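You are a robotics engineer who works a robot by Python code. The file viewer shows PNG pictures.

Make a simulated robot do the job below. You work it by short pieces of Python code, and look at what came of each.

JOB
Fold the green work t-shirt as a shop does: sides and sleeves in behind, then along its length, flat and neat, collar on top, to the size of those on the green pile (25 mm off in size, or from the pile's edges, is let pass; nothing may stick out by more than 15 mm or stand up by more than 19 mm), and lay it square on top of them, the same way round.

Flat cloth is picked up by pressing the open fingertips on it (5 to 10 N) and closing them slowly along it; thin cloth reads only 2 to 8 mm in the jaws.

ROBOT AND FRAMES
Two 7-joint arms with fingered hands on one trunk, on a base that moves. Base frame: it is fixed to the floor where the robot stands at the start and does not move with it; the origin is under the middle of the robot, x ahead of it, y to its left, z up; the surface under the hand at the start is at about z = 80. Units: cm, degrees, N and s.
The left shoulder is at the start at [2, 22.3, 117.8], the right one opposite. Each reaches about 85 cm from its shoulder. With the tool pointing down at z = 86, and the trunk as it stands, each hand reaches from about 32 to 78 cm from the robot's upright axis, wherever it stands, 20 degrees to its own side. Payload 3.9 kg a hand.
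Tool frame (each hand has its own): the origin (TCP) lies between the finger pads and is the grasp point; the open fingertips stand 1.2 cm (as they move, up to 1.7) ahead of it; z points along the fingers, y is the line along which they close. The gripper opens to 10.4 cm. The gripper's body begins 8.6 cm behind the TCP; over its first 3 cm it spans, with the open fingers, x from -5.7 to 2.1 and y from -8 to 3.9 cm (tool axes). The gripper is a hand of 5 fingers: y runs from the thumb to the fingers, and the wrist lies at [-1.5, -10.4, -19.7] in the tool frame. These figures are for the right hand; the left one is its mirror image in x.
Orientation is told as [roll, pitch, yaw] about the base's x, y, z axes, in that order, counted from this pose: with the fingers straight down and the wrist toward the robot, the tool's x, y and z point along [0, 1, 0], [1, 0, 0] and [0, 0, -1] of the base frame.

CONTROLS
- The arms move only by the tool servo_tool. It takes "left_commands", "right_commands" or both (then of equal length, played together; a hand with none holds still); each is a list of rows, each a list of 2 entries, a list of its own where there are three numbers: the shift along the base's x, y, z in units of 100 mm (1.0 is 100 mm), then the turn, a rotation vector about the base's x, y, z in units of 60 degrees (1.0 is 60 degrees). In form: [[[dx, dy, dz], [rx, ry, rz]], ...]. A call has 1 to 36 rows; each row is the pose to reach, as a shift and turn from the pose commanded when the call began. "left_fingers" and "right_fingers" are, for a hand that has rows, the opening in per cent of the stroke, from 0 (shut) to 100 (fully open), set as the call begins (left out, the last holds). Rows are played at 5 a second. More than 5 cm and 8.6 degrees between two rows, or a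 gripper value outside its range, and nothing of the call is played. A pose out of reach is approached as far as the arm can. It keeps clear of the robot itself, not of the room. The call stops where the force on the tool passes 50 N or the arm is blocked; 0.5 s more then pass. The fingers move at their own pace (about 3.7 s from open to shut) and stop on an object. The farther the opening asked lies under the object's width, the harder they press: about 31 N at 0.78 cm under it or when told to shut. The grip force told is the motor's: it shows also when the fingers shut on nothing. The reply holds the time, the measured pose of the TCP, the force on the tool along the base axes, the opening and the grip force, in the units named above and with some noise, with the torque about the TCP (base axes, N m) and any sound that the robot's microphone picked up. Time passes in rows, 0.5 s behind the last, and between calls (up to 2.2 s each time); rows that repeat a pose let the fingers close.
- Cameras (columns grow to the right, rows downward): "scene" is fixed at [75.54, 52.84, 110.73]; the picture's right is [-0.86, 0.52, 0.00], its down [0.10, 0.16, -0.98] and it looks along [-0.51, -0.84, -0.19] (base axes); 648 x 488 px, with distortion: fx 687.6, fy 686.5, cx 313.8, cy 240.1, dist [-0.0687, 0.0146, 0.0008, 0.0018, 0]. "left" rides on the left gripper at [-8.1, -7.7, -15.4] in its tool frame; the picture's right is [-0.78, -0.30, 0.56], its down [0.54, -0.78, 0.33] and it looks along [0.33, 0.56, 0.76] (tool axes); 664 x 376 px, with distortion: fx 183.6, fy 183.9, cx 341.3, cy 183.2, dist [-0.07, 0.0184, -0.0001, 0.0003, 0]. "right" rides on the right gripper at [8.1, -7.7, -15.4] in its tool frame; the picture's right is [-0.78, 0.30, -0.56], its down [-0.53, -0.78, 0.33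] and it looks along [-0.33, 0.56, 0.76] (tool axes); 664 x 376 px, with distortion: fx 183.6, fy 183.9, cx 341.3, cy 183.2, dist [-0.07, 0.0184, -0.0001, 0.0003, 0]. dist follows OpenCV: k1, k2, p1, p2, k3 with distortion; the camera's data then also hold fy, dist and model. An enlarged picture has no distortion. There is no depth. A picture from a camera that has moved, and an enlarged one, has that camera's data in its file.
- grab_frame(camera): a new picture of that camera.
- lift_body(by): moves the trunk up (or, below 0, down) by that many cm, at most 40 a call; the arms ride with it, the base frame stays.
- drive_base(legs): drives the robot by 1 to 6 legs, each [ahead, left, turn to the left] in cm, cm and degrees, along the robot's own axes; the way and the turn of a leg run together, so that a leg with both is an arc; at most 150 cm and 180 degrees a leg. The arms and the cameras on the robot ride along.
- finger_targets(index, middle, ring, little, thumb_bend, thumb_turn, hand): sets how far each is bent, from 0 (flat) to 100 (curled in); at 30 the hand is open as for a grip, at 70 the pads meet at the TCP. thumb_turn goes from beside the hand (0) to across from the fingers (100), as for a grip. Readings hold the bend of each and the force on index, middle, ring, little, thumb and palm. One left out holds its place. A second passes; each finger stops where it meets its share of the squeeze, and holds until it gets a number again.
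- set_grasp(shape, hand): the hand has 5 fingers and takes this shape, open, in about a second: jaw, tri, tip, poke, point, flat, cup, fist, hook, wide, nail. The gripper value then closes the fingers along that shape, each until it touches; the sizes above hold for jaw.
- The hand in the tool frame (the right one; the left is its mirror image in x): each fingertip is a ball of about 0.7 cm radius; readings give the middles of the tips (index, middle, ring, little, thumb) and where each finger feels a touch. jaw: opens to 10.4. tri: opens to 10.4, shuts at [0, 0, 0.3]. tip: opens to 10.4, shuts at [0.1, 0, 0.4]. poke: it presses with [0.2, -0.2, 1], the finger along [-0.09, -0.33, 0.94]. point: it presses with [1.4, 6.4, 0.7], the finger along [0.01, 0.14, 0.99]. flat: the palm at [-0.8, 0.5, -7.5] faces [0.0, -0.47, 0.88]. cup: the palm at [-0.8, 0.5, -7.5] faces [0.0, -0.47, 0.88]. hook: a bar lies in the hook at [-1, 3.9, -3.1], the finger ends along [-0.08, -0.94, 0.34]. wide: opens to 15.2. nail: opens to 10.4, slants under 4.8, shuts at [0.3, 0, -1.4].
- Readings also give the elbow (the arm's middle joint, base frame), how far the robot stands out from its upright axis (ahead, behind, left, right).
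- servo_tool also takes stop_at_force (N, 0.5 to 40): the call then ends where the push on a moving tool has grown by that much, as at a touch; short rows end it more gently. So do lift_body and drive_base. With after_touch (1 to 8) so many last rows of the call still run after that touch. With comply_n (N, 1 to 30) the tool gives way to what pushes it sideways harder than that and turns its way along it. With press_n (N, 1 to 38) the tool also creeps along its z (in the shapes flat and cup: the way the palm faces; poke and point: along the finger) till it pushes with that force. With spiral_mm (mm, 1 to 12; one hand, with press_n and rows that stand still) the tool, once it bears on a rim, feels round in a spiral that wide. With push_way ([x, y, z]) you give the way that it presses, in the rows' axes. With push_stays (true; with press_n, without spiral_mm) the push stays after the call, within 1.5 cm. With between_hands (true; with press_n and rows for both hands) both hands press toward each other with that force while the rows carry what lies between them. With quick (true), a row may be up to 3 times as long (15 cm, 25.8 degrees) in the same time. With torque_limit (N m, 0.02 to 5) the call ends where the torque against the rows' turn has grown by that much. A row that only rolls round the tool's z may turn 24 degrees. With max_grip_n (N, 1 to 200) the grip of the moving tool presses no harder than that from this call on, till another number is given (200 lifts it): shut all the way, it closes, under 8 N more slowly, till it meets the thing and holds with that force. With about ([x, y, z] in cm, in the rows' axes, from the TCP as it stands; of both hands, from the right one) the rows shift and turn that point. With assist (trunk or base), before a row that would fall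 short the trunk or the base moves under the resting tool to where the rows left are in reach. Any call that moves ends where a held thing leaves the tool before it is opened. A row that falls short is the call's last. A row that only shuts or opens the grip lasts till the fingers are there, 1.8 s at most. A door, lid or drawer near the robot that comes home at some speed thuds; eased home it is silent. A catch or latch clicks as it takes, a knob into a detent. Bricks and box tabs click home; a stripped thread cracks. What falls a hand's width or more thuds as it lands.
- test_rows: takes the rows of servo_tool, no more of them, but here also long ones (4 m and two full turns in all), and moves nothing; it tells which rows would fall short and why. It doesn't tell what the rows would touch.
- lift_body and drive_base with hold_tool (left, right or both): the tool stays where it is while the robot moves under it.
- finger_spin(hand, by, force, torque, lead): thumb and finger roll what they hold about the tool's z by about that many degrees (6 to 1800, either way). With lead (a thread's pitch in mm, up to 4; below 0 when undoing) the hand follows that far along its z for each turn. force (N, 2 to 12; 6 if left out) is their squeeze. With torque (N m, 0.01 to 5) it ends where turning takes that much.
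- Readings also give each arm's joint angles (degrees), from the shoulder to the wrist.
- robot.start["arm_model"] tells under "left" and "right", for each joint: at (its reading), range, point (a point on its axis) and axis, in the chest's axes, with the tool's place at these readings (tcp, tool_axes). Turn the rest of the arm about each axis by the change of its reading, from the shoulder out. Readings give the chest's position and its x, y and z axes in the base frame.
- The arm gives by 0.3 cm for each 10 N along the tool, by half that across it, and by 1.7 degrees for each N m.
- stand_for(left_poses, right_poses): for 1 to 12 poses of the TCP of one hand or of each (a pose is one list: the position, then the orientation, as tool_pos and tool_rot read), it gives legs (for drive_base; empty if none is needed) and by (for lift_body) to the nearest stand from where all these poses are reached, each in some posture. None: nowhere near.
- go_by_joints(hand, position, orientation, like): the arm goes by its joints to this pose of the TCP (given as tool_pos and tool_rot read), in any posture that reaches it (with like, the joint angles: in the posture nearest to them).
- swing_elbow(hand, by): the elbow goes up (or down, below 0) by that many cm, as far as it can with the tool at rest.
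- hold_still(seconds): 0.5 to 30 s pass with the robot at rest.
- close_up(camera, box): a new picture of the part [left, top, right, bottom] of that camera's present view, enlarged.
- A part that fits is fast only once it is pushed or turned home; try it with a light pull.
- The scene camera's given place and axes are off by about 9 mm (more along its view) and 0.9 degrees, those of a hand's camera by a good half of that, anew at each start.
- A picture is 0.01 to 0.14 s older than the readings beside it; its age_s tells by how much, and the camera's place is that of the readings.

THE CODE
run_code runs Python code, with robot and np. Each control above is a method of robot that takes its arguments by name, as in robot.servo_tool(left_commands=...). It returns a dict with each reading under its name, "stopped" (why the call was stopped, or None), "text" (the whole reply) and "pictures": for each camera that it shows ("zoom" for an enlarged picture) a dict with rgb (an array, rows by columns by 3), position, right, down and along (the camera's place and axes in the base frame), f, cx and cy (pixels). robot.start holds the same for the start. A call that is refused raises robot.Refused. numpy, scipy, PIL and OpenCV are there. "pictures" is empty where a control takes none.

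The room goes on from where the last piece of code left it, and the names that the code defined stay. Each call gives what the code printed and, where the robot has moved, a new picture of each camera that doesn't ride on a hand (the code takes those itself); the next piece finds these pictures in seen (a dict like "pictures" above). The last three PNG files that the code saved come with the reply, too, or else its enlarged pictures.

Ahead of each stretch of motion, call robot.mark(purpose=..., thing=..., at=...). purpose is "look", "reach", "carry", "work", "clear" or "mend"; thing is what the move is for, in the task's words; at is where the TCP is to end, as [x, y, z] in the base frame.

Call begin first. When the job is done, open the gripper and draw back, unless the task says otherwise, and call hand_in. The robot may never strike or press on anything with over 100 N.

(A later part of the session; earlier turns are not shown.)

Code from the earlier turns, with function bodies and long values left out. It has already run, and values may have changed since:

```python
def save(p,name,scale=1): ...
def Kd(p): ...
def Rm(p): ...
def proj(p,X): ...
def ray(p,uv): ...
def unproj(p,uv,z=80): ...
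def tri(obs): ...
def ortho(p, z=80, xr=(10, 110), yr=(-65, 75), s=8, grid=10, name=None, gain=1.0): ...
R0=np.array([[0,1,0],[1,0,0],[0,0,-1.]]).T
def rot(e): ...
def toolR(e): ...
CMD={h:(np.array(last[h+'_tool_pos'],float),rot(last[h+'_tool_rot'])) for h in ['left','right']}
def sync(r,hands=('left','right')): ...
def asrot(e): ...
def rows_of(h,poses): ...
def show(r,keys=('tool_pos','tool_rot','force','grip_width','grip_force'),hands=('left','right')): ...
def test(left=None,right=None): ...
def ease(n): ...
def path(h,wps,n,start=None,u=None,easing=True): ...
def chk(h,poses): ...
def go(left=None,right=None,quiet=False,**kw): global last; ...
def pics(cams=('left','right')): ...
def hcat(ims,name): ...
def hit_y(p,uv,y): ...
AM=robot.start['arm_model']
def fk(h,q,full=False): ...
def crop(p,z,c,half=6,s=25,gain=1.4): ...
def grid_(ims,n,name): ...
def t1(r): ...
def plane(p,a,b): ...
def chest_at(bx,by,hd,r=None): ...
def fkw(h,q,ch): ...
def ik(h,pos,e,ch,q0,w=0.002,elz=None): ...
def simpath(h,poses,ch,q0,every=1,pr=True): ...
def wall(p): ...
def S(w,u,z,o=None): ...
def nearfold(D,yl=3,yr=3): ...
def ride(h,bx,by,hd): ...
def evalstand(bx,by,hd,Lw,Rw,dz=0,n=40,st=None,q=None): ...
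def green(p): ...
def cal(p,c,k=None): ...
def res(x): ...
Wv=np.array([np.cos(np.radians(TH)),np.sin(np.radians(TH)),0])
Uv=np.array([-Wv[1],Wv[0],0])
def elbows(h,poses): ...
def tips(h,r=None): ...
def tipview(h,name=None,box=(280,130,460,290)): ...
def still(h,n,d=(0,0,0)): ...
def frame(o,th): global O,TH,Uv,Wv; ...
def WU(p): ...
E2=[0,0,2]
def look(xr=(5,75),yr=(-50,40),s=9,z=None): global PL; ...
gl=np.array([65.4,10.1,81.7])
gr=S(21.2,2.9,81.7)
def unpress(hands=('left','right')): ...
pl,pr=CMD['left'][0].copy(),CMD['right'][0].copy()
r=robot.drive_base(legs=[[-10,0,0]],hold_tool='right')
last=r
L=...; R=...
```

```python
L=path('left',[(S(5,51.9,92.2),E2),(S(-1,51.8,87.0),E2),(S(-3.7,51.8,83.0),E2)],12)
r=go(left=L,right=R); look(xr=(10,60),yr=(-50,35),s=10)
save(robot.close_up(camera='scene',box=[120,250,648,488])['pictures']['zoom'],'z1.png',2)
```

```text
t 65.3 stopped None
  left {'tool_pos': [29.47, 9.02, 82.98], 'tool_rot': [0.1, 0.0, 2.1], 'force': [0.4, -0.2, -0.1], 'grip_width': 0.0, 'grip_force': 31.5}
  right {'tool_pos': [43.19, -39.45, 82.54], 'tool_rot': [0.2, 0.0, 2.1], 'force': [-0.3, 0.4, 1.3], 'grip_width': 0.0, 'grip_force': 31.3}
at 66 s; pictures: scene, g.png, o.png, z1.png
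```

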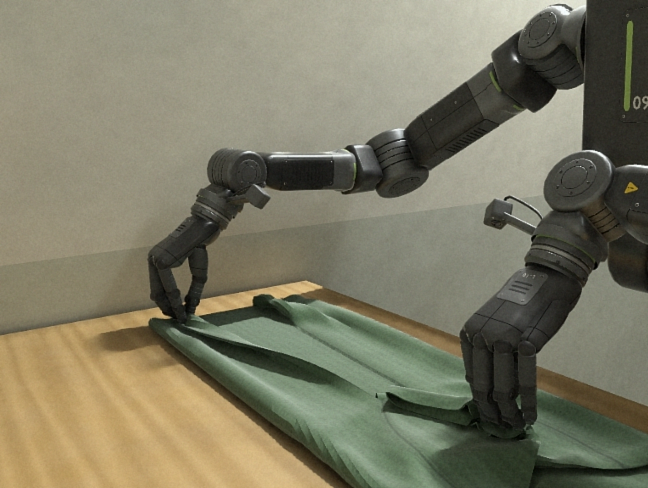

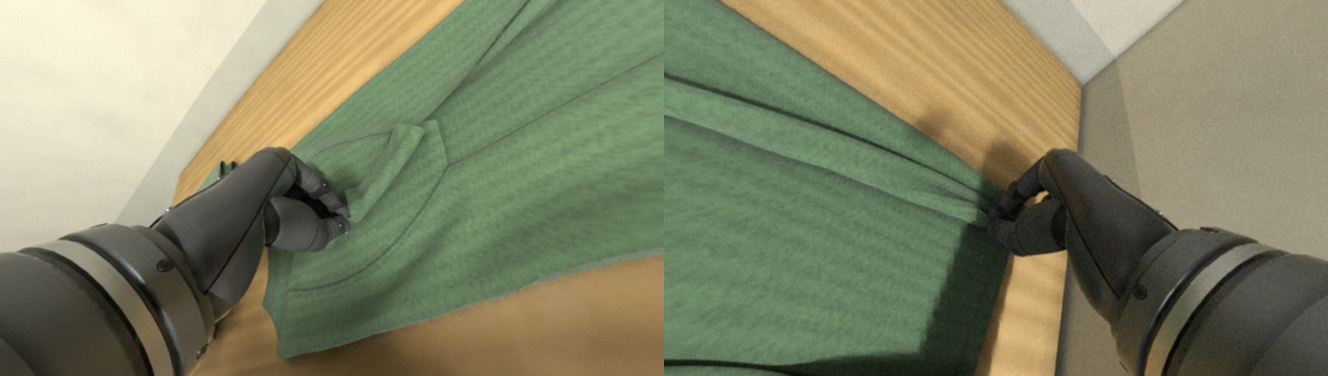

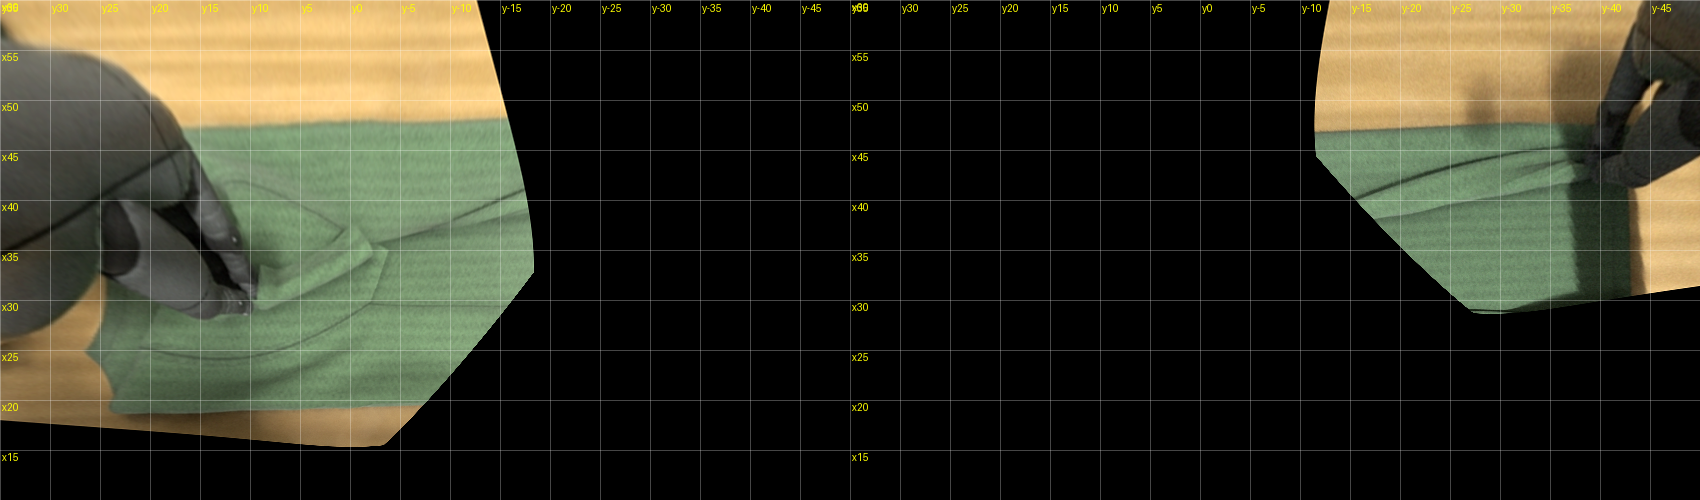

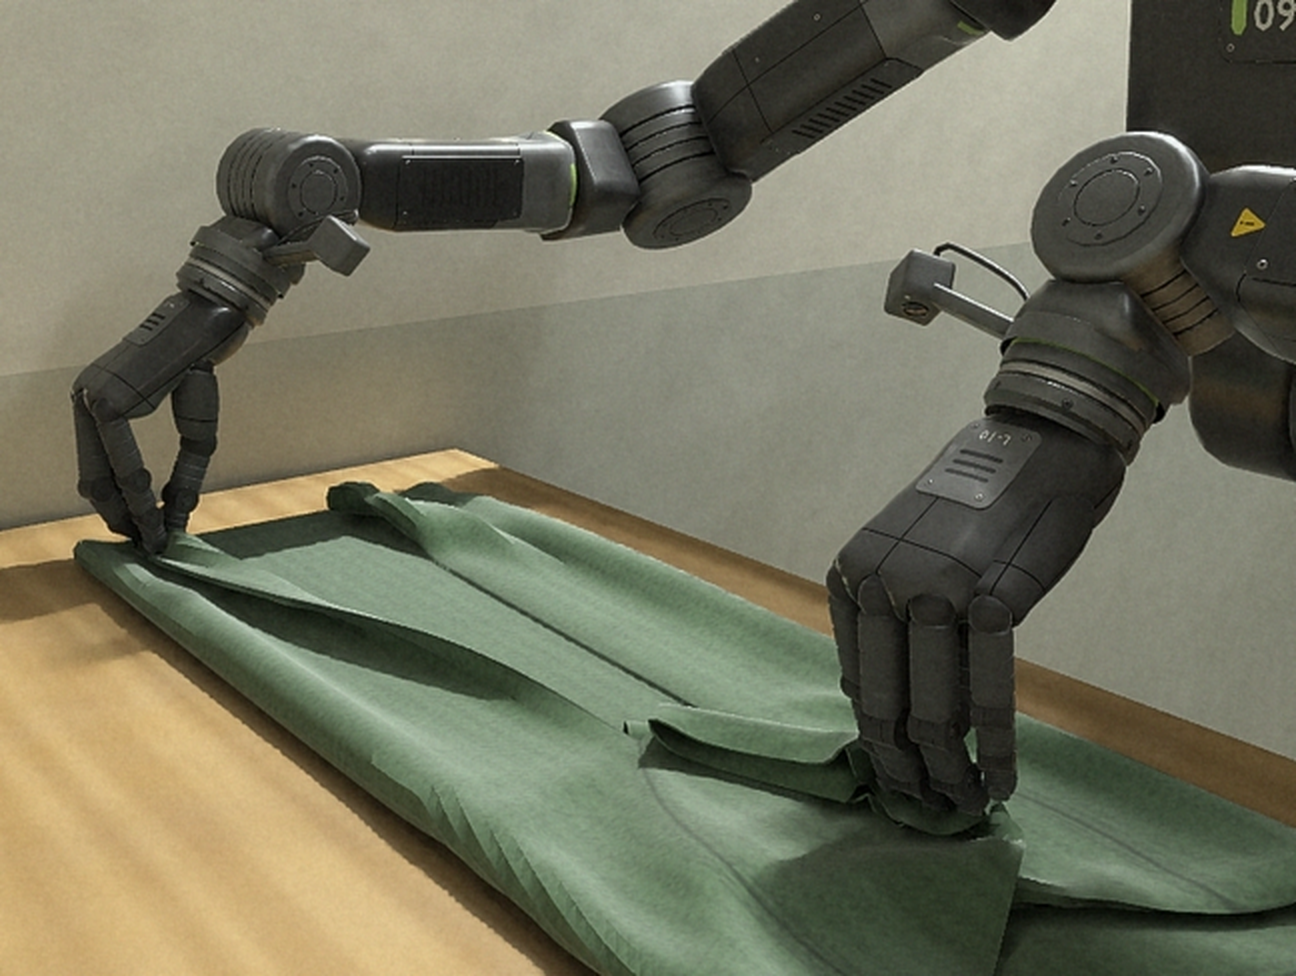

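```python
pl,pr=CMD['left'][0].copy(),CMD['right'][0].copy()
L=still('left',8,-2.4*Wv+[0,0,.15]);R=still('right',8,-2.4*Wv+[0,0,.15])
L+=path('left',[(pl-5.5*Wv-0.5*Uv+[0,0,0.1],E2),(pl-8.5*Wv-1*Uv+[0,0,0.5],[0,2,2]),(pl-9.5*Wv-1.3*Uv+[0,0,3],[0,3,2]),(pl-7*Wv-2.5*Uv+[0,0,10],[0,2,2])],12,start=L[-1],u=[0,.3,.6,.75,1])
R+=path('right',[(pr-5.5*Wv+[0,0,0.1],E2),(pr-8*Wv+[0,0,0.3],E2),(pr-9*Wv+0.5*Uv+[0,0,3],E2),(pr-7*Wv+4*Uv+[0,0,10],E2)],12,start=R[-1],u=[0,.3,.6,.75,1])
print(chk('left',L),chk('right',R),t1(test(left=L,right=R)));o=elbows('right',R);o2=elbows('left',L)
if 'every row' in t1(test(left=L,right=R)) and min(wall(x[2][3]) for x in o)>9.5:
    robot.mark(purpose='clear',thing='green work t-shirt',at=[float(v) for v in L[-1][0]])
    r=go(left=L,right=R,left_fingers=45,right_fingers=45); show(r,('elbow',)); look(xr=(10,60),yr=(-50,35),s=10)
    save(robot.close_up(camera='scene',box=[120,250,648,488])['pictures']['zoom'],'z1.png',2)
```

```text
[2.25 0.71] [2.41 0.  ] every row is in reach
right err 0.00 min wall 9.9 min elbow z 101.7 end elbow [ -2.5 -47.1 106.7] q [ 19.  65. -14. 107.  55. -67.  22.]
left err 0.00 min wall 92.1 min elbow z 100.8 end elbow [ 18.2  35.9 104.3] q [  61.   19.  -79.  130.   31. -114.   92.]
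t 71.0 stopped None
  left {'tool_pos': [22.58, 6.31, 92.97], 'tool_rot': [-0.1, 2.1, 2.1], 'force': [0.0, 0.1, 0.0], 'grip_width': 4.62, 'grip_force': 0.1}
  right {'tool_pos': [36.1, -35.71, 92.52], 'tool_rot': [0.2, 0.0, 2.1], 'force': [0.1, 0.0, 0.3], 'grip_width': 4.68, 'grip_force': 0.0}
t 71.0 stopped None
  left {'elbow': [19.5, 36.6, 107.2]}
  right {'elbow': [-2.5, -47.1, 106.9]}
at 71 s; pictures: scene, g.png, o.png, z1.png
```

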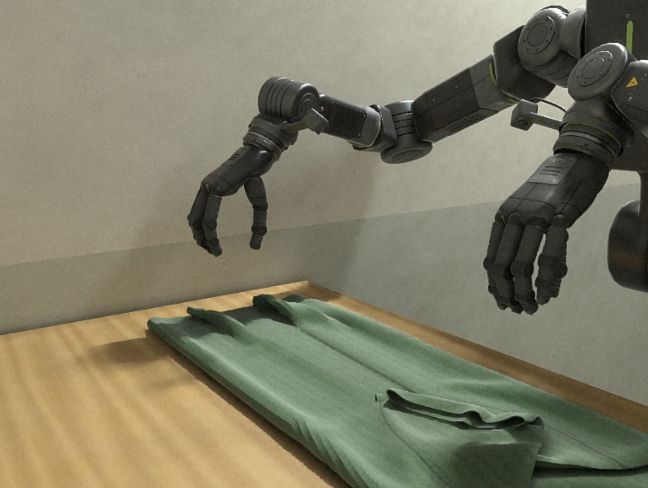

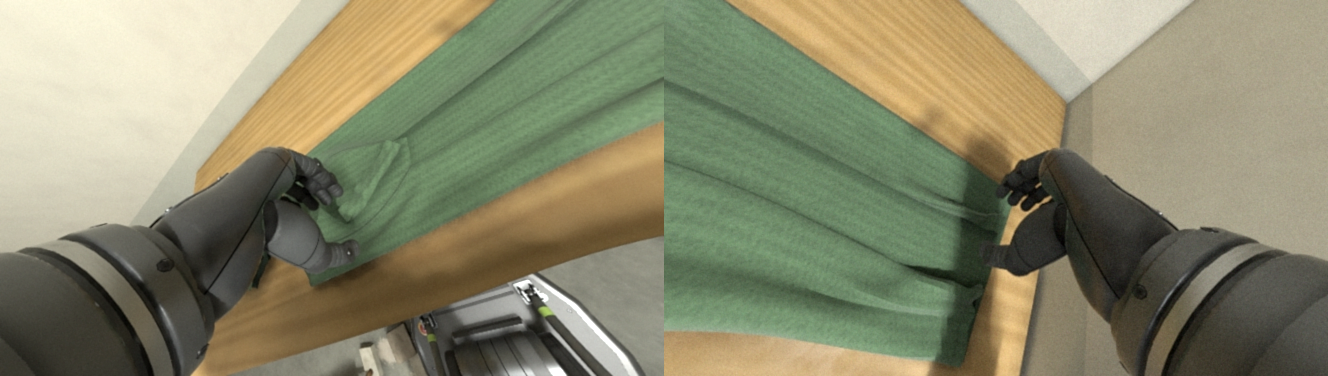

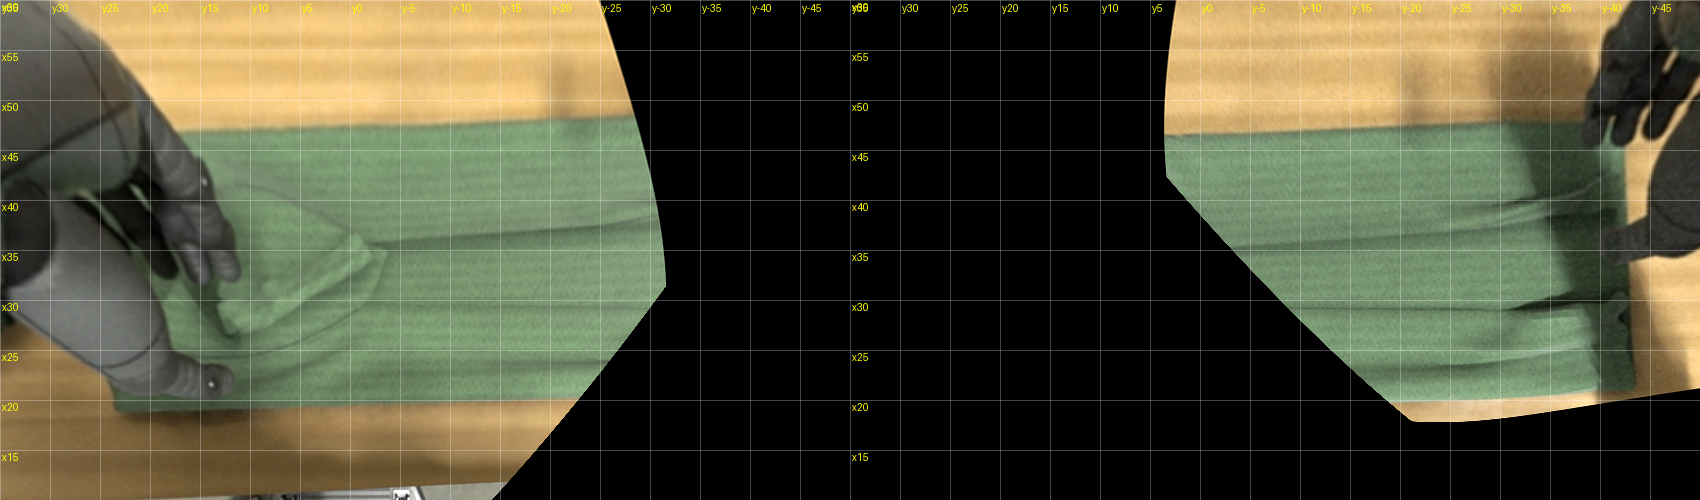

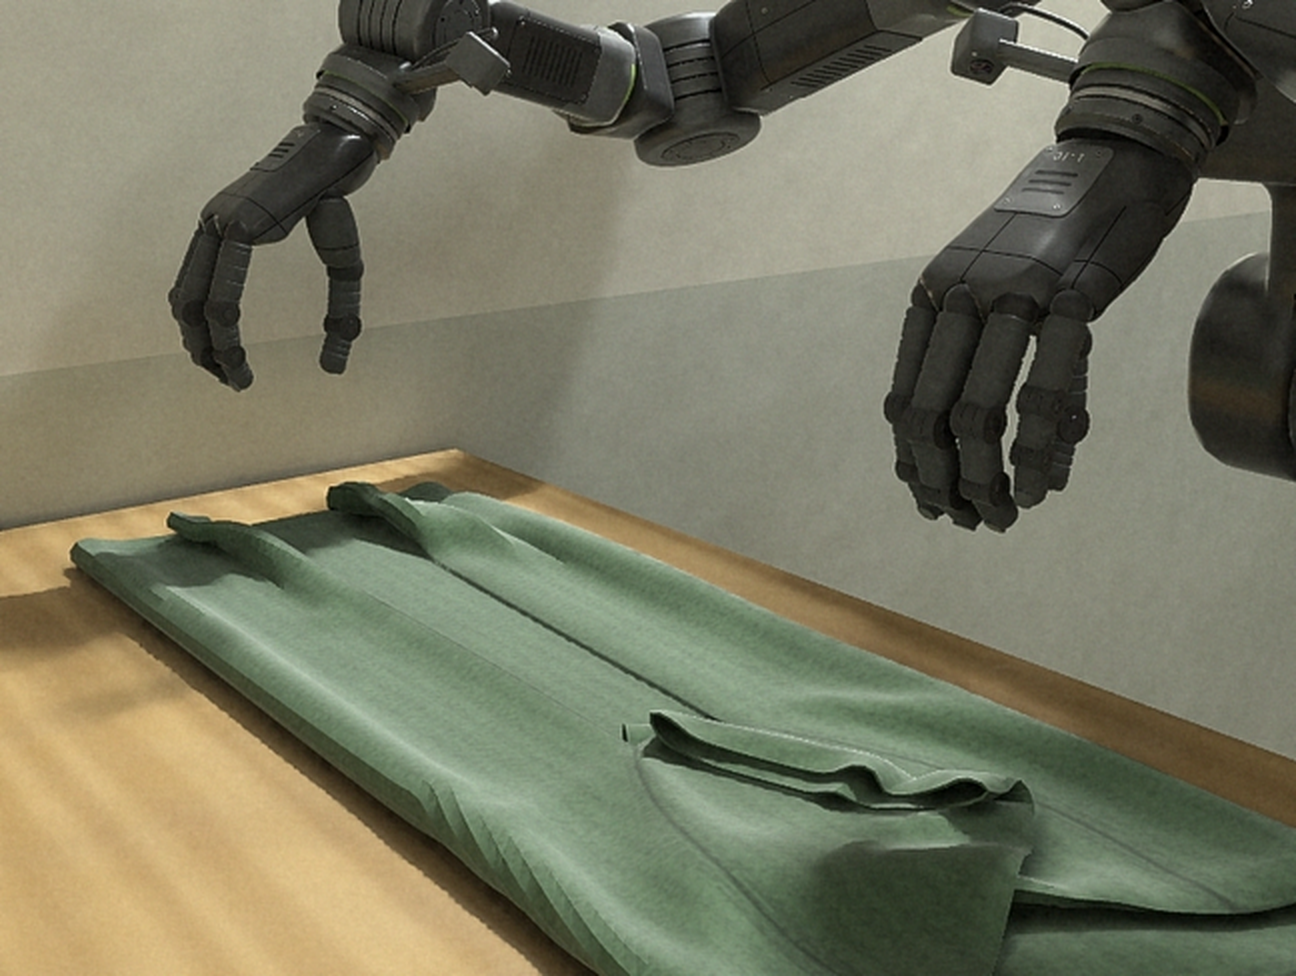

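```python
za=cal(robot.close_up(camera='left',box=[310,120,450,250])['pictures']['zoom'],'left');save(za,'z1.png',2)
zs=cal(robot.close_up(camera='scene',box=[360,370,560,470])['pictures']['zoom'],'scene');save(zs,'z2.png',2)
hcat([ortho(za,z=82,xr=(22,44),yr=(-8,18),s=30,grid=2,gain=1.4),ortho(zs,z=82,xr=(22,44),yr=(-8,18),s=30,grid=2,gain=1.4)],'o.png')
```

```text
at 71 s; pictures: z1.png, z2.png, o.png
```

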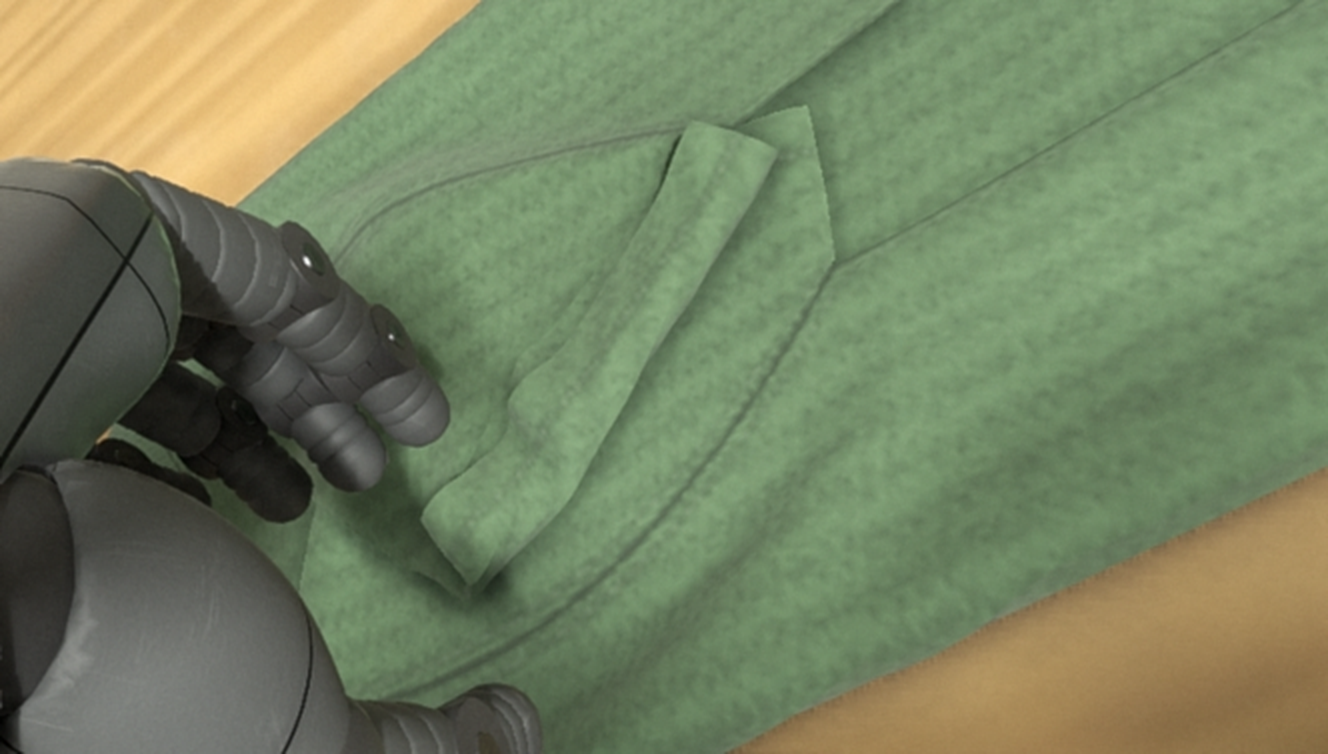

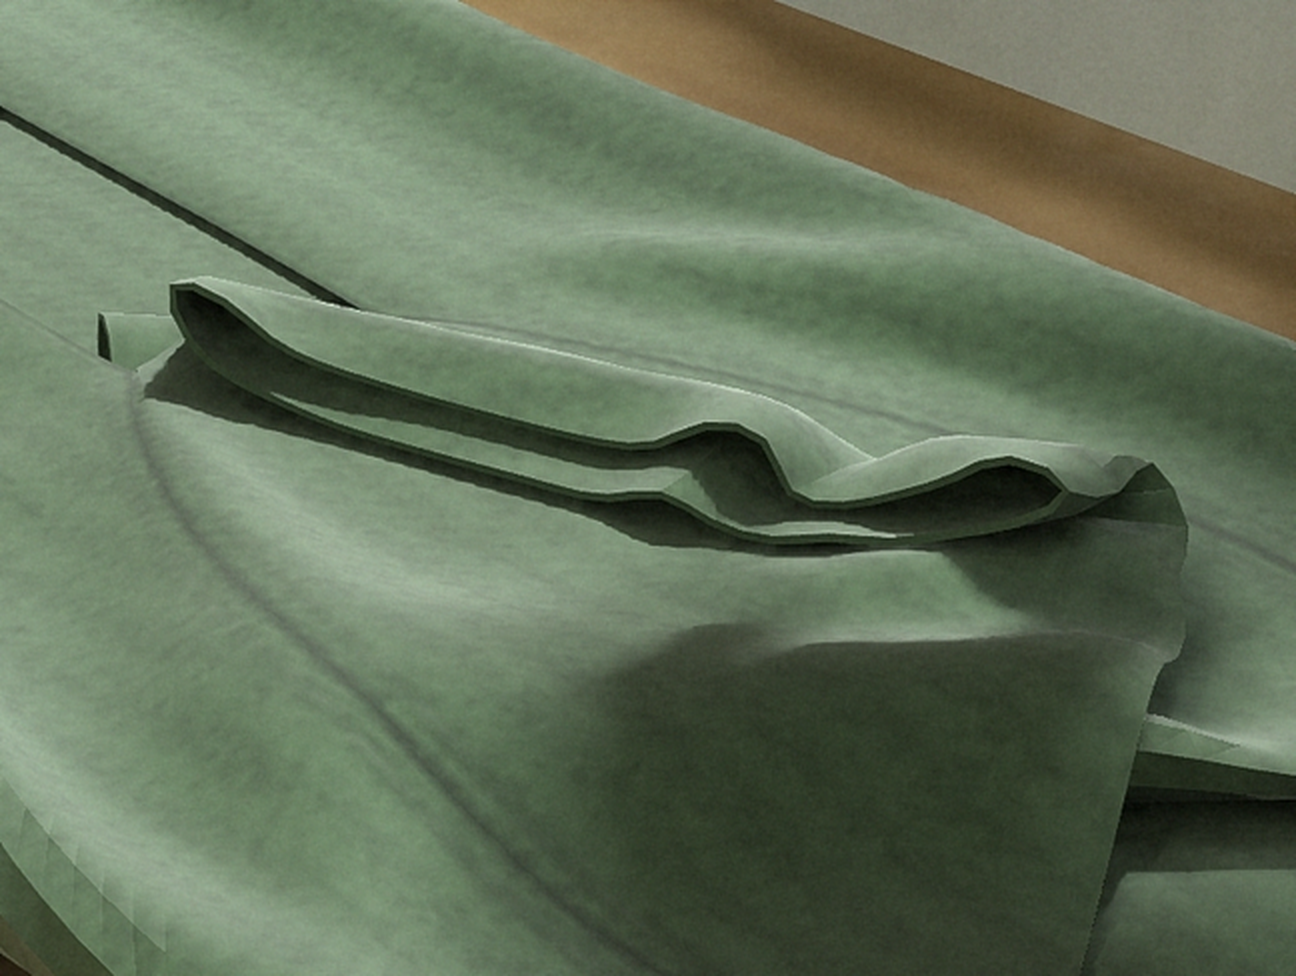

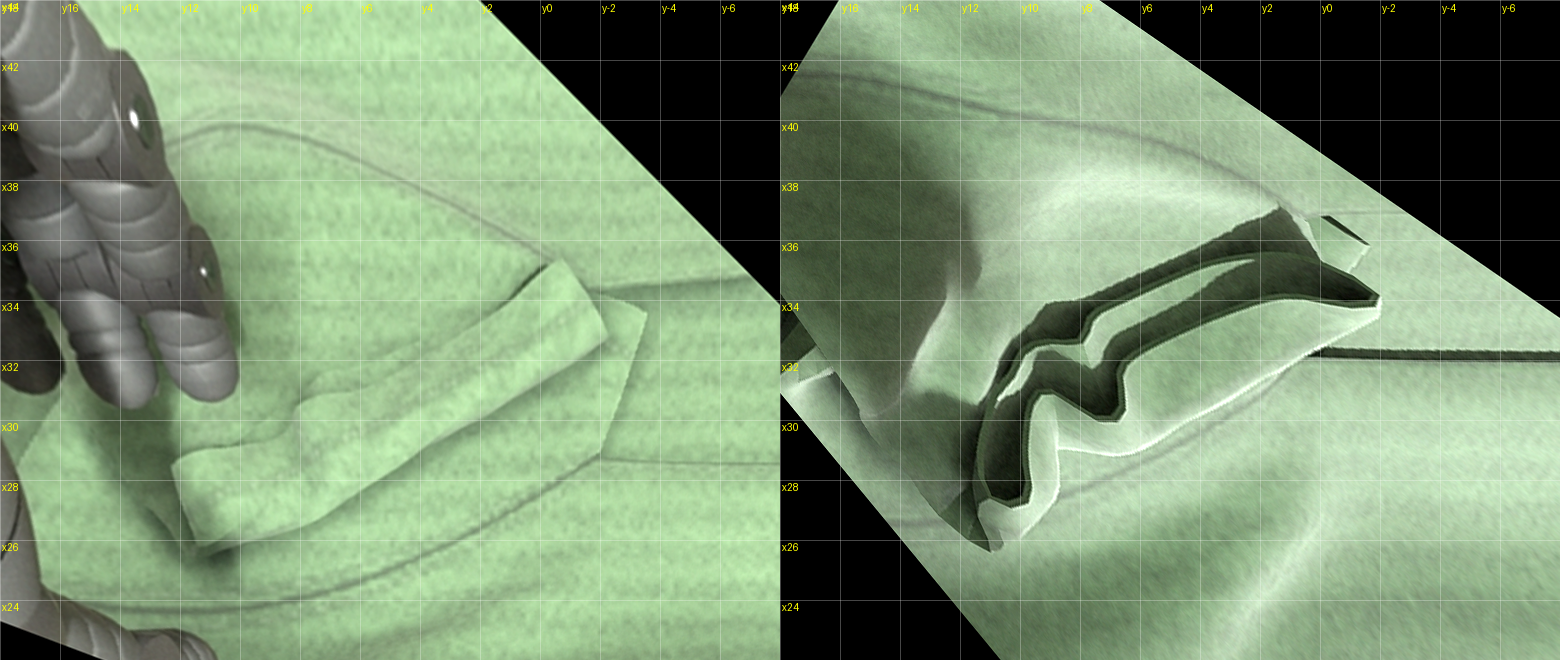

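```python
def at_tip(p,e,tip):
    return (np.array(p,float)-asrot(e).as_matrix()@R0@np.array(tip,float),e)
e=[0,20,20];tp=[0.8,3.05,0.38];d=np.array([-0.87,-0.5,0]);c=np.array([32.5,4.3,81.7])
L1=path('left',[at_tip(c-3.2*d+[0,0,4],e,tp),at_tip(c-2.8*d,e,tp)],8)
L2=path('left',[at_tip(c+3*d+[0,0,0.0],e,tp),at_tip(c+7*d+[0,0,0.5],e,tp),at_tip(c+8.5*d+[0,0,3],e,tp),at_tip(c+6*d+[3,-3,10],[0,10,5],tp)],16,start=L1[-1],u=[0,.42,.68,.8,1])
L=L1+L2;print(chk('left',L),t1(test(left=L)));o=elbows('left',L)
if 'every row' in t1(test(left=L)):
    robot.mark(purpose='mend',thing='green work t-shirt',at=[float(v) for v in L2[10][0]])
    r=go(left=L); look(xr=(10,60),yr=(-50,35),s=10)
    save(robot.close_up(camera='scene',box=[320,330,648,488])['pictures']['zoom'],'z1.png',2)
```

```text
[2.68 5.61] every row is in reach
left err 0.00 min wall 83.8 min elbow z 102.0 end elbow [ 21.3  27.8 107.8] q [  69.    5.  -80.  105.   42. -106.   93.]
t 76.4 stopped None
  left {'tool_pos': [27.48, -2.72, 92.56], 'tool_rot': [0.3, 10.0, 4.9], 'force': [0.1, 0.2, 0.0], 'grip_width': 4.62, 'grip_force': 0.0}
  right {'tool_pos': [36.16, -35.69, 92.47], 'tool_rot': [0.2, 0.0, 2.1], 'force': [0.1, 0.2, 0.2], 'grip_width': 4.68, 'grip_force': 0.0}
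at 76 s; pictures: scene, g.png, o.png, z1.png
```

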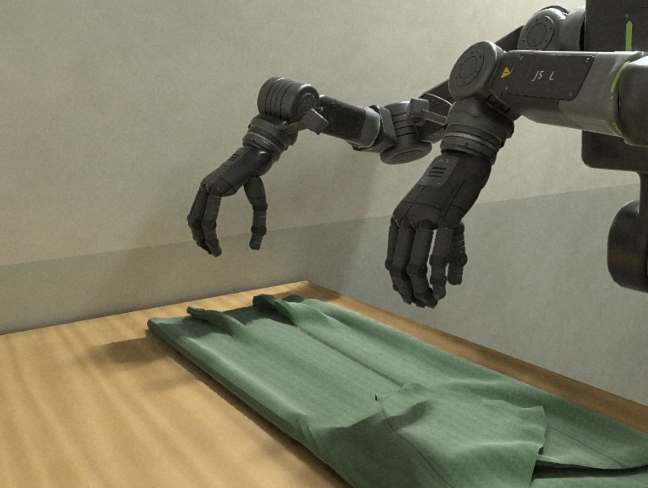

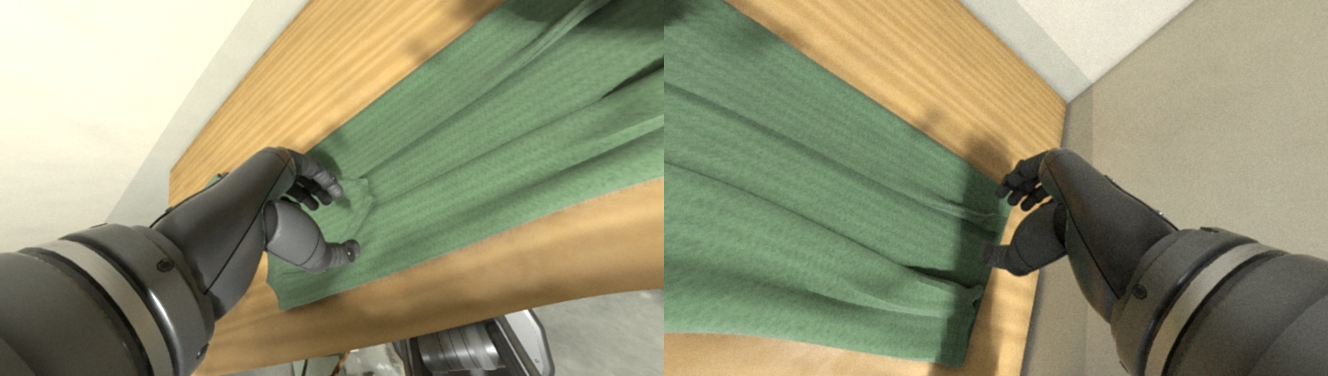

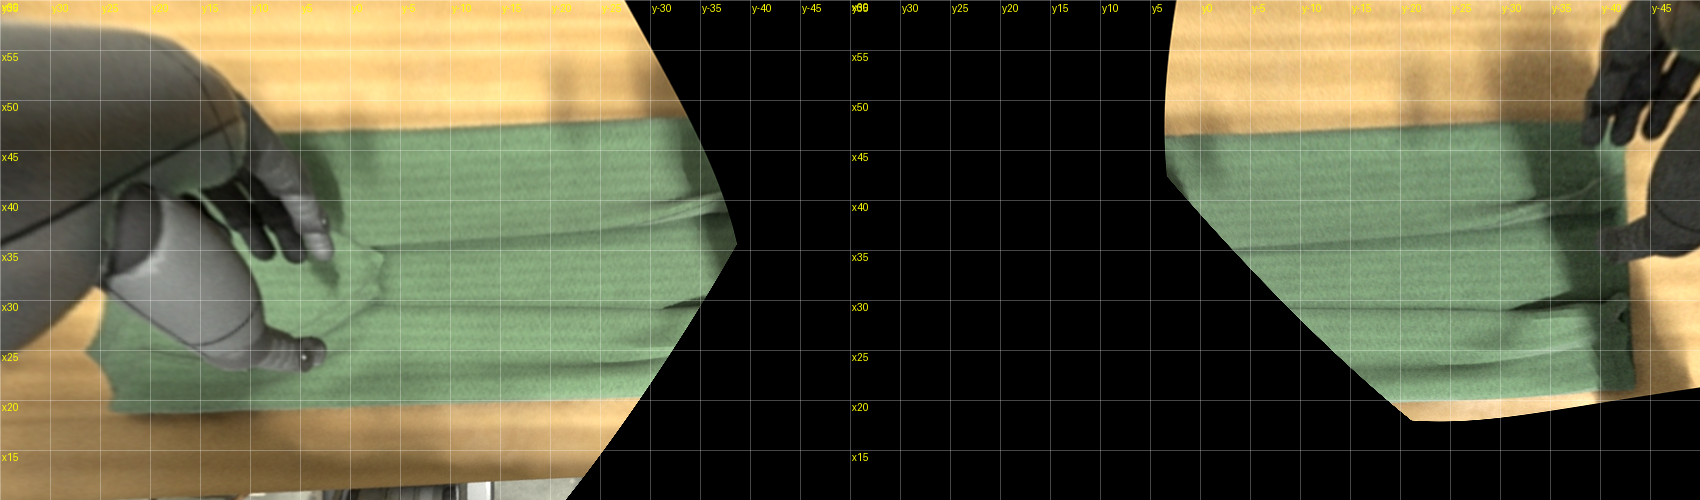

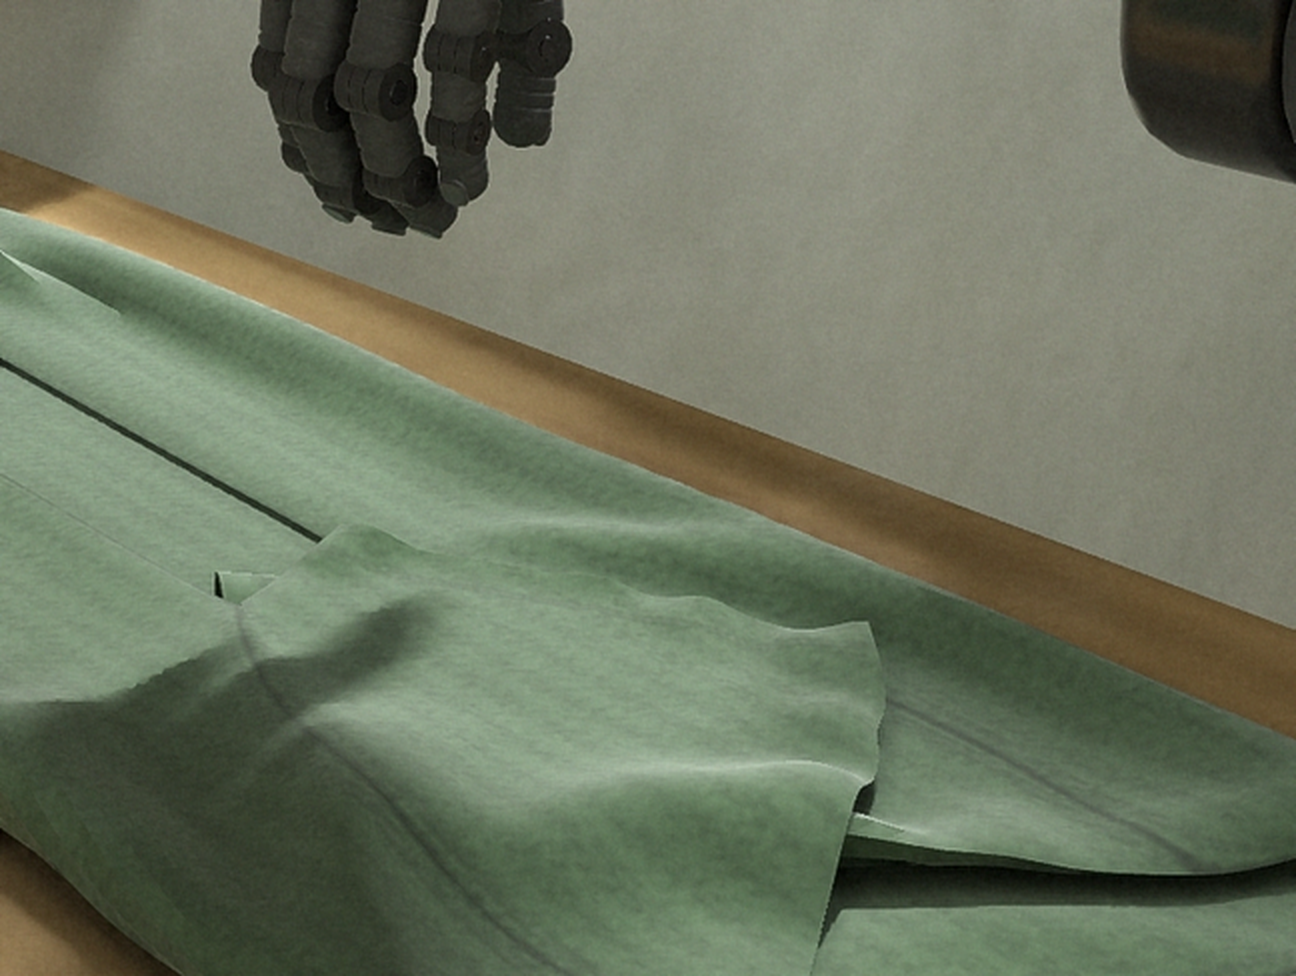

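```python
import itertools,time
def simfull(steps,q=None,pr=False):
    """steps: list of (base(bx,by,hd), leftpose, rightpose)"""
    q=q or {h:np.array(last[h+'_joint angles'],float) for h in('left','right')};q=dict(q);out=[]
    for b,l,r in steps:
        ch=chest_at(*b[:3]);ch=(ch[0]+[0,0,b[3] if len(b)>3 else 0],ch[1]);o={}
        for h,ps in(('left',l),('right',r)):
            q[h],err,pts=ik(h,np.array(ps[0],float),ps[1],ch,q[h]);rg=np.array(AM[h]['range'])
            o[h]=dict(q=q[h],err=err,pts=pts,marg=np.minimum(q[h]-rg[:,0],rg[:,1]-q[h]))
        out.append(o)
    return out,q
def summ(out):
    s=''
    for h in('left','right'):
        s+=' %s err %.1f marg %s'%(h[0],max(o[h]['err'] for o in out),np.min([o[h]['marg'] for o in out],0).round().astype(int).tolist())
    s+=' wall %.1f'%min(wall(o['right']['pts'][3]) for o in out)+' elz %.0f'%min(min(o[h]['pts'][3][2] for h in o) for o in out)
    return s
def blend(b0,b1,n): return [np.array(b0,float)+(np.array(b1,float)-np.array(b0,float))*(i+1)/n for i in range(n)]
B0=last['robot x, y, heading'];print(B0,last['left_joint angles'],last['right_joint angles'])
t0=time.time()
for b,yl,yr in [((-8,-2,-35),-80,-55),((-6,0,-40),-80,-55),((-4,2,-45),-85,-60),((-5,-3,-30),-70,-50),((-3,3,-40),-70,-50),((-2,0,-35),-85,-60),((-3,-4,-45),-90,-65)]:
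    gl=(np.array([43.8,-38.3,82]),[0,0,yl]);gr=(np.array([25.8,-39,82]),[0,0,yr])
    n=8;Bs=blend(B0,b,n)
    Ls=path('left',[(gl[0]+[0,3,8],gl[1]),gl],n,easing=False);Rs=path('right',[(gr[0]+[0,3,8],gr[1]),gr],n,easing=False)
    out,q=simfull(list(zip(Bs,Ls,Rs)))
    print(b,yl,yr,summ(out[-1:]),'| path wall %.1f'%min(wall(o['right']['pts'][3]) for o in out),q['left'].round(),q['right'].round(),out[-1]['right']['pts'][3].round())
print(time.time()-t0)
```

```text
[-10.94, 4.95, 0.3] [77.1, 5.7, -87.2, 104.8, 49.9, -100.2, 99.0] [19.2, 65.0, -13.8, 107.4, 55.6, -67.3, 21.6]
(-8, -2, -35) -80 -55  l err 0.0 marg [101, 32, 69, 44, 89, 71, 161] r err 0.0 marg [101, 42, 97, 43, 161, 20, 105] wall 18.1 elz 94 | path wall 10.5 [ 69.   9. -78.  46.  75. -44. -11.] [ 35.  19. -50. 101.   3. -95.  67.] [-10. -40.  94.]
(-6, 0, -40) -80 -55  l err 0.0 marg [101, 37, 66, 52, 93, 72, 172] r err 0.0 marg [102, 41, 96, 44, 160, 23, 108] wall 20.5 elz 94 | path wall 10.7 [ 69.  14. -81.  54.  71. -43.  -0.] [ 36.  18. -51. 100.   4. -92.  64.] [-10. -37.  94.]
(-4, 2, -45) -85 -60  l err 0.0 marg [102, 42, 66, 56, 92, 72, 171] r err 0.0 marg [103, 39, 95, 47, 160, 23, 108] wall 23.4 elz 95 | path wall 11.1 [ 68.  19. -81.  58.  72. -43.  -1.] [ 37.  16. -52.  97.   4. -92.  64.] [-10. -34.  95.]
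(-5, -3, -30) -70 -50  l err 0.0 marg [100, 29, 62, 53, 102, 72, 158] r err 0.0 marg [94, 51, 100, 31, 160, 20, 105] wall 14.9 elz 94 | path wall 9.9 [ 70.   6. -85.  55.  62. -43.  14.] [ 28.  28. -47. 113.   4. -95.  67.] [ -9. -43.  94.]
(-3, 3, -40) -70 -50  l err 0.0 marg [100, 32, 61, 53, 106, 71, 148] r err 0.0 marg [99, 48, 100, 40, 155, 28, 115] wall 21.8 elz 95 | path wall 10.8 [ 70.   9. -86.  55.  58. -44.  24.] [ 33.  25. -47. 104.   9. -87.  57.] [-11. -36.  95.]
(-2, 0, -35) -85 -60  l err 0.0 marg [101, 30, 65, 52, 92, 71, 167] r err 0.0 marg [95, 49, 100, 33, 161, 17, 101] wall 18.6 elz 94 | path wall 10.4 [ 69.   7. -82.  54.  72. -44.  -5.] [ 29.  26. -47. 111.   3. -98.  71.] [ -9. -39.  94.]
(-3, -4, -45) -90 -65  l err 0.0 marg [103, 53, 64, 70, 92, 73, 171] r err 0.0 marg [103, 36, 88, 42, 163, 14, 96] wall 18.6 elz 94 | path wall 10.6 [ 67.  30. -83.  74.  72. -42.  -1.] [  37.   13.  -59.  102.    1. -101.   76.] [ -8. -39.  94.]
2.9680891036987305
at 76 s; pictures: none, as the robot has not moved
```

```python
def hemfold(b1,b2,yl,yr,xl=43.8,xr=25.8):
    gl=(np.array([xl,-38.3,82]),[0,0,yl]);gr=(np.array([xr,-39,82]),[0,0,yr])
    n=8;steps=list(zip(blend(B0,b1,n),path('left',[(gl[0]+[0,3,8],gl[1]),gl],n,easing=False),path('right',[(gr[0]+[0,3,8],gr[1]),gr],n,easing=False)))
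    o0,q=simfull(steps)
    up=[np.array([0,6,13]),np.array([-.5,16,23]),np.array([-1,30,27])];dn=[np.array([-1.5,44,21]),np.array([-1.8,55,10]),np.array([-2,60,1.5]),np.array([-2,66,1.5])]
    steps=[(b1,(gl[0]+d,gl[1]),(gr[0]+d,gr[1])) for d in up];o1,q=simfull(steps,q)
    steps=[(b,(gl[0]+up[-1],gl[1]),(gr[0]+up[-1],gr[1])) for b in blend(b1,b2,5)];o2,q=simfull(steps,q)
    steps=[(b2,(gl[0]+d,gl[1]),(gr[0]+d,gr[1])) for d in dn];o3,q=simfull(steps,q)
    print(b1,b2,yl,yr);print('   up',summ(o1));print('   dr',summ(o2));print('   dn',summ(o3),q['left'].round(),q['right'].round(),o3[-1]['right']['pts'][3].round(),o3[-1]['left']['pts'][3].round())
for b1,b2,yl,yr in [((-8,-2,-35),(-12,10,-10),-80,-55),((-8,-2,-35),(-14,10,0),-80,-55),((-8,-2,-35),(-12,10,-10),-75,-40),((-8,-2,-35),(-14,10,0),-75,-40),((-7,-4,-25),(-10,12,-25),-75,-45),((-8,-2,-35),(-16,10,-15),-80,-55)]:
    hemfold(b1,b2,yl,yr)
```

```text
(-8, -2, -35) (-12, 10, -10) -80 -55
   up  l err 0.0 marg [85, 48, 71, 34, 70, 43, 166] r err 0.0 marg [63, 9, 63, 32, 86, 0, 42] wall 13.0 elz 104
   dr  l err 0.0 marg [78, 28, 76, 42, 71, 43, 151] r err 0.0 marg [61, 17, 56, 24, 83, 0, 40] wall 25.5 elz 119
   dn  l err 0.0 marg [87, 52, 76, 58, 61, 46, 114] r err 5.8 marg [67, 0, 43, 36, 84, 0, 22] wall 38.8 elz 103 [ 58.  53. -68.  79. 103. -57. -58.] [  56.  -23.  -91.   74.   29. -115.  133.] [ 12.  -2. 103.] [ 16.  53. 109.]
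(-8, -2, -35) (-14, 10, 0) -80 -55
   up  l err 0.0 marg [85, 48, 71, 34, 70, 43, 166] r err 0.0 marg [63, 9, 63, 32, 86, 0, 42] wall 13.0 elz 104
   dr  l err 0.0 marg [73, 3, 76, 18, 67, 41, 129] r err 0.0 marg [57, 18, 52, 20, 81, 0, 37] wall 25.2 elz 119
   dn  l err 0.0 marg [86, 34, 77, 58, 64, 43, 106] r err 2.2 marg [65, 0, 34, 33, 80, 0, 17] wall 38.9 elz 105 [ 63.  33. -67.  60. 100. -66. -66.] [  62.  -23.  -90.   64.   36. -115.  137.] [ 13.   2. 105.] [ 13.  48. 107.]
(-8, -2, -35) (-12, 10, -10) -75 -40
   up  l err 0.0 marg [84, 49, 69, 32, 73, 44, 159] r err 0.0 marg [70, 12, 68, 27, 96, 0, 57] wall 13.1 elz 97
   dr  l err 0.0 marg [78, 29, 74, 40, 74, 44, 159] r err 0.0 marg [69, 20, 65, 19, 92, 0, 56] wall 23.4 elz 119
   dn  l err 0.0 marg [87, 53, 74, 56, 62, 48, 120] r err 3.8 marg [72, 0, 42, 30, 94, 0, 34] wall 36.6 elz 102 [ 58.  55. -70.  82. 102. -53. -52.] [  53.  -23.  -90.   76.   20. -112.  118.] [ 11.  -2. 102.] [ 15.  54. 109.]
(-8, -2, -35) (-14, 10, 0) -75 -40
   up  l err 0.0 marg [84, 49, 69, 32, 73, 44, 159] r err 0.0 marg [70, 12, 68, 27, 96, 0, 57] wall 13.1 elz 97
   dr  l err 0.0 marg [75, 7, 75, 27, 69, 44, 139] r err 0.0 marg [65, 22, 61, 15, 89, 0, 52] wall 23.0 elz 119
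   dn  l err 0.0 marg [85, 36, 76, 62, 65, 46, 113] r err 0.3 marg [70, 0, 37, 26, 91, 0, 30] wall 36.7 elz 104 [ 63.  35. -68.  64.  99. -62. -59.] [  60.  -23.  -90.   66.   29. -112.  124.] [ 13.   2. 104.] [ 13.  49. 107.]
(-7, -4, -25) (-10, 12, -25) -75 -45
   up  l err 0.0 marg [85, 38, 69, 37, 73, 42, 164] r err 0.0 marg [63, 16, 63, 19, 84, 0, 40] wall 7.6 elz 104
   dr  l err 0.0 marg [80, 49, 76, 41, 75, 43, 167] r err 0.0 marg [63, 21, 60, 26, 86, 1, 43] wall 23.5 elz 119
   dn  l err 0.0 marg [90, 68, 70, 37, 58, 50, 126] r err 7.2 marg [70, 0, 50, 35, 94, 0, 42] wall 37.7 elz 96 [ 53.  79. -76. 100. 106. -37. -46.] [  38.  -23.  -90.   85.    2. -112.  108.] [ 4. -3. 96.] [ 20.  57. 115.]
(-8, -2, -35) (-16, 10, -15) -80 -55
   up  l err 0.0 marg [85, 48, 71, 34, 70, 43, 166] r err 0.0 marg [63, 9, 63, 32, 86, 0, 42] wall 13.0 elz 104
   dr  l err 0.0 marg [78, 31, 77, 43, 71, 43, 146] r err 0.0 marg [64, 15, 58, 36, 87, 0, 44] wall 26.0 elz 119
   dn  l err 0.0 marg [87, 56, 78, 64, 58, 45, 109] r err 8.1 marg [71, 0, 47, 47, 92, 1, 35] wall 39.4 elz 103 [ 57.  55. -65.  72. 106. -59. -63.] [  57.  -23.  -90.   73.   26. -109.  127.] [  7.  -5. 103.] [ 15.  51. 109.]
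at 76 s; pictures: none, as the robot has not moved
```

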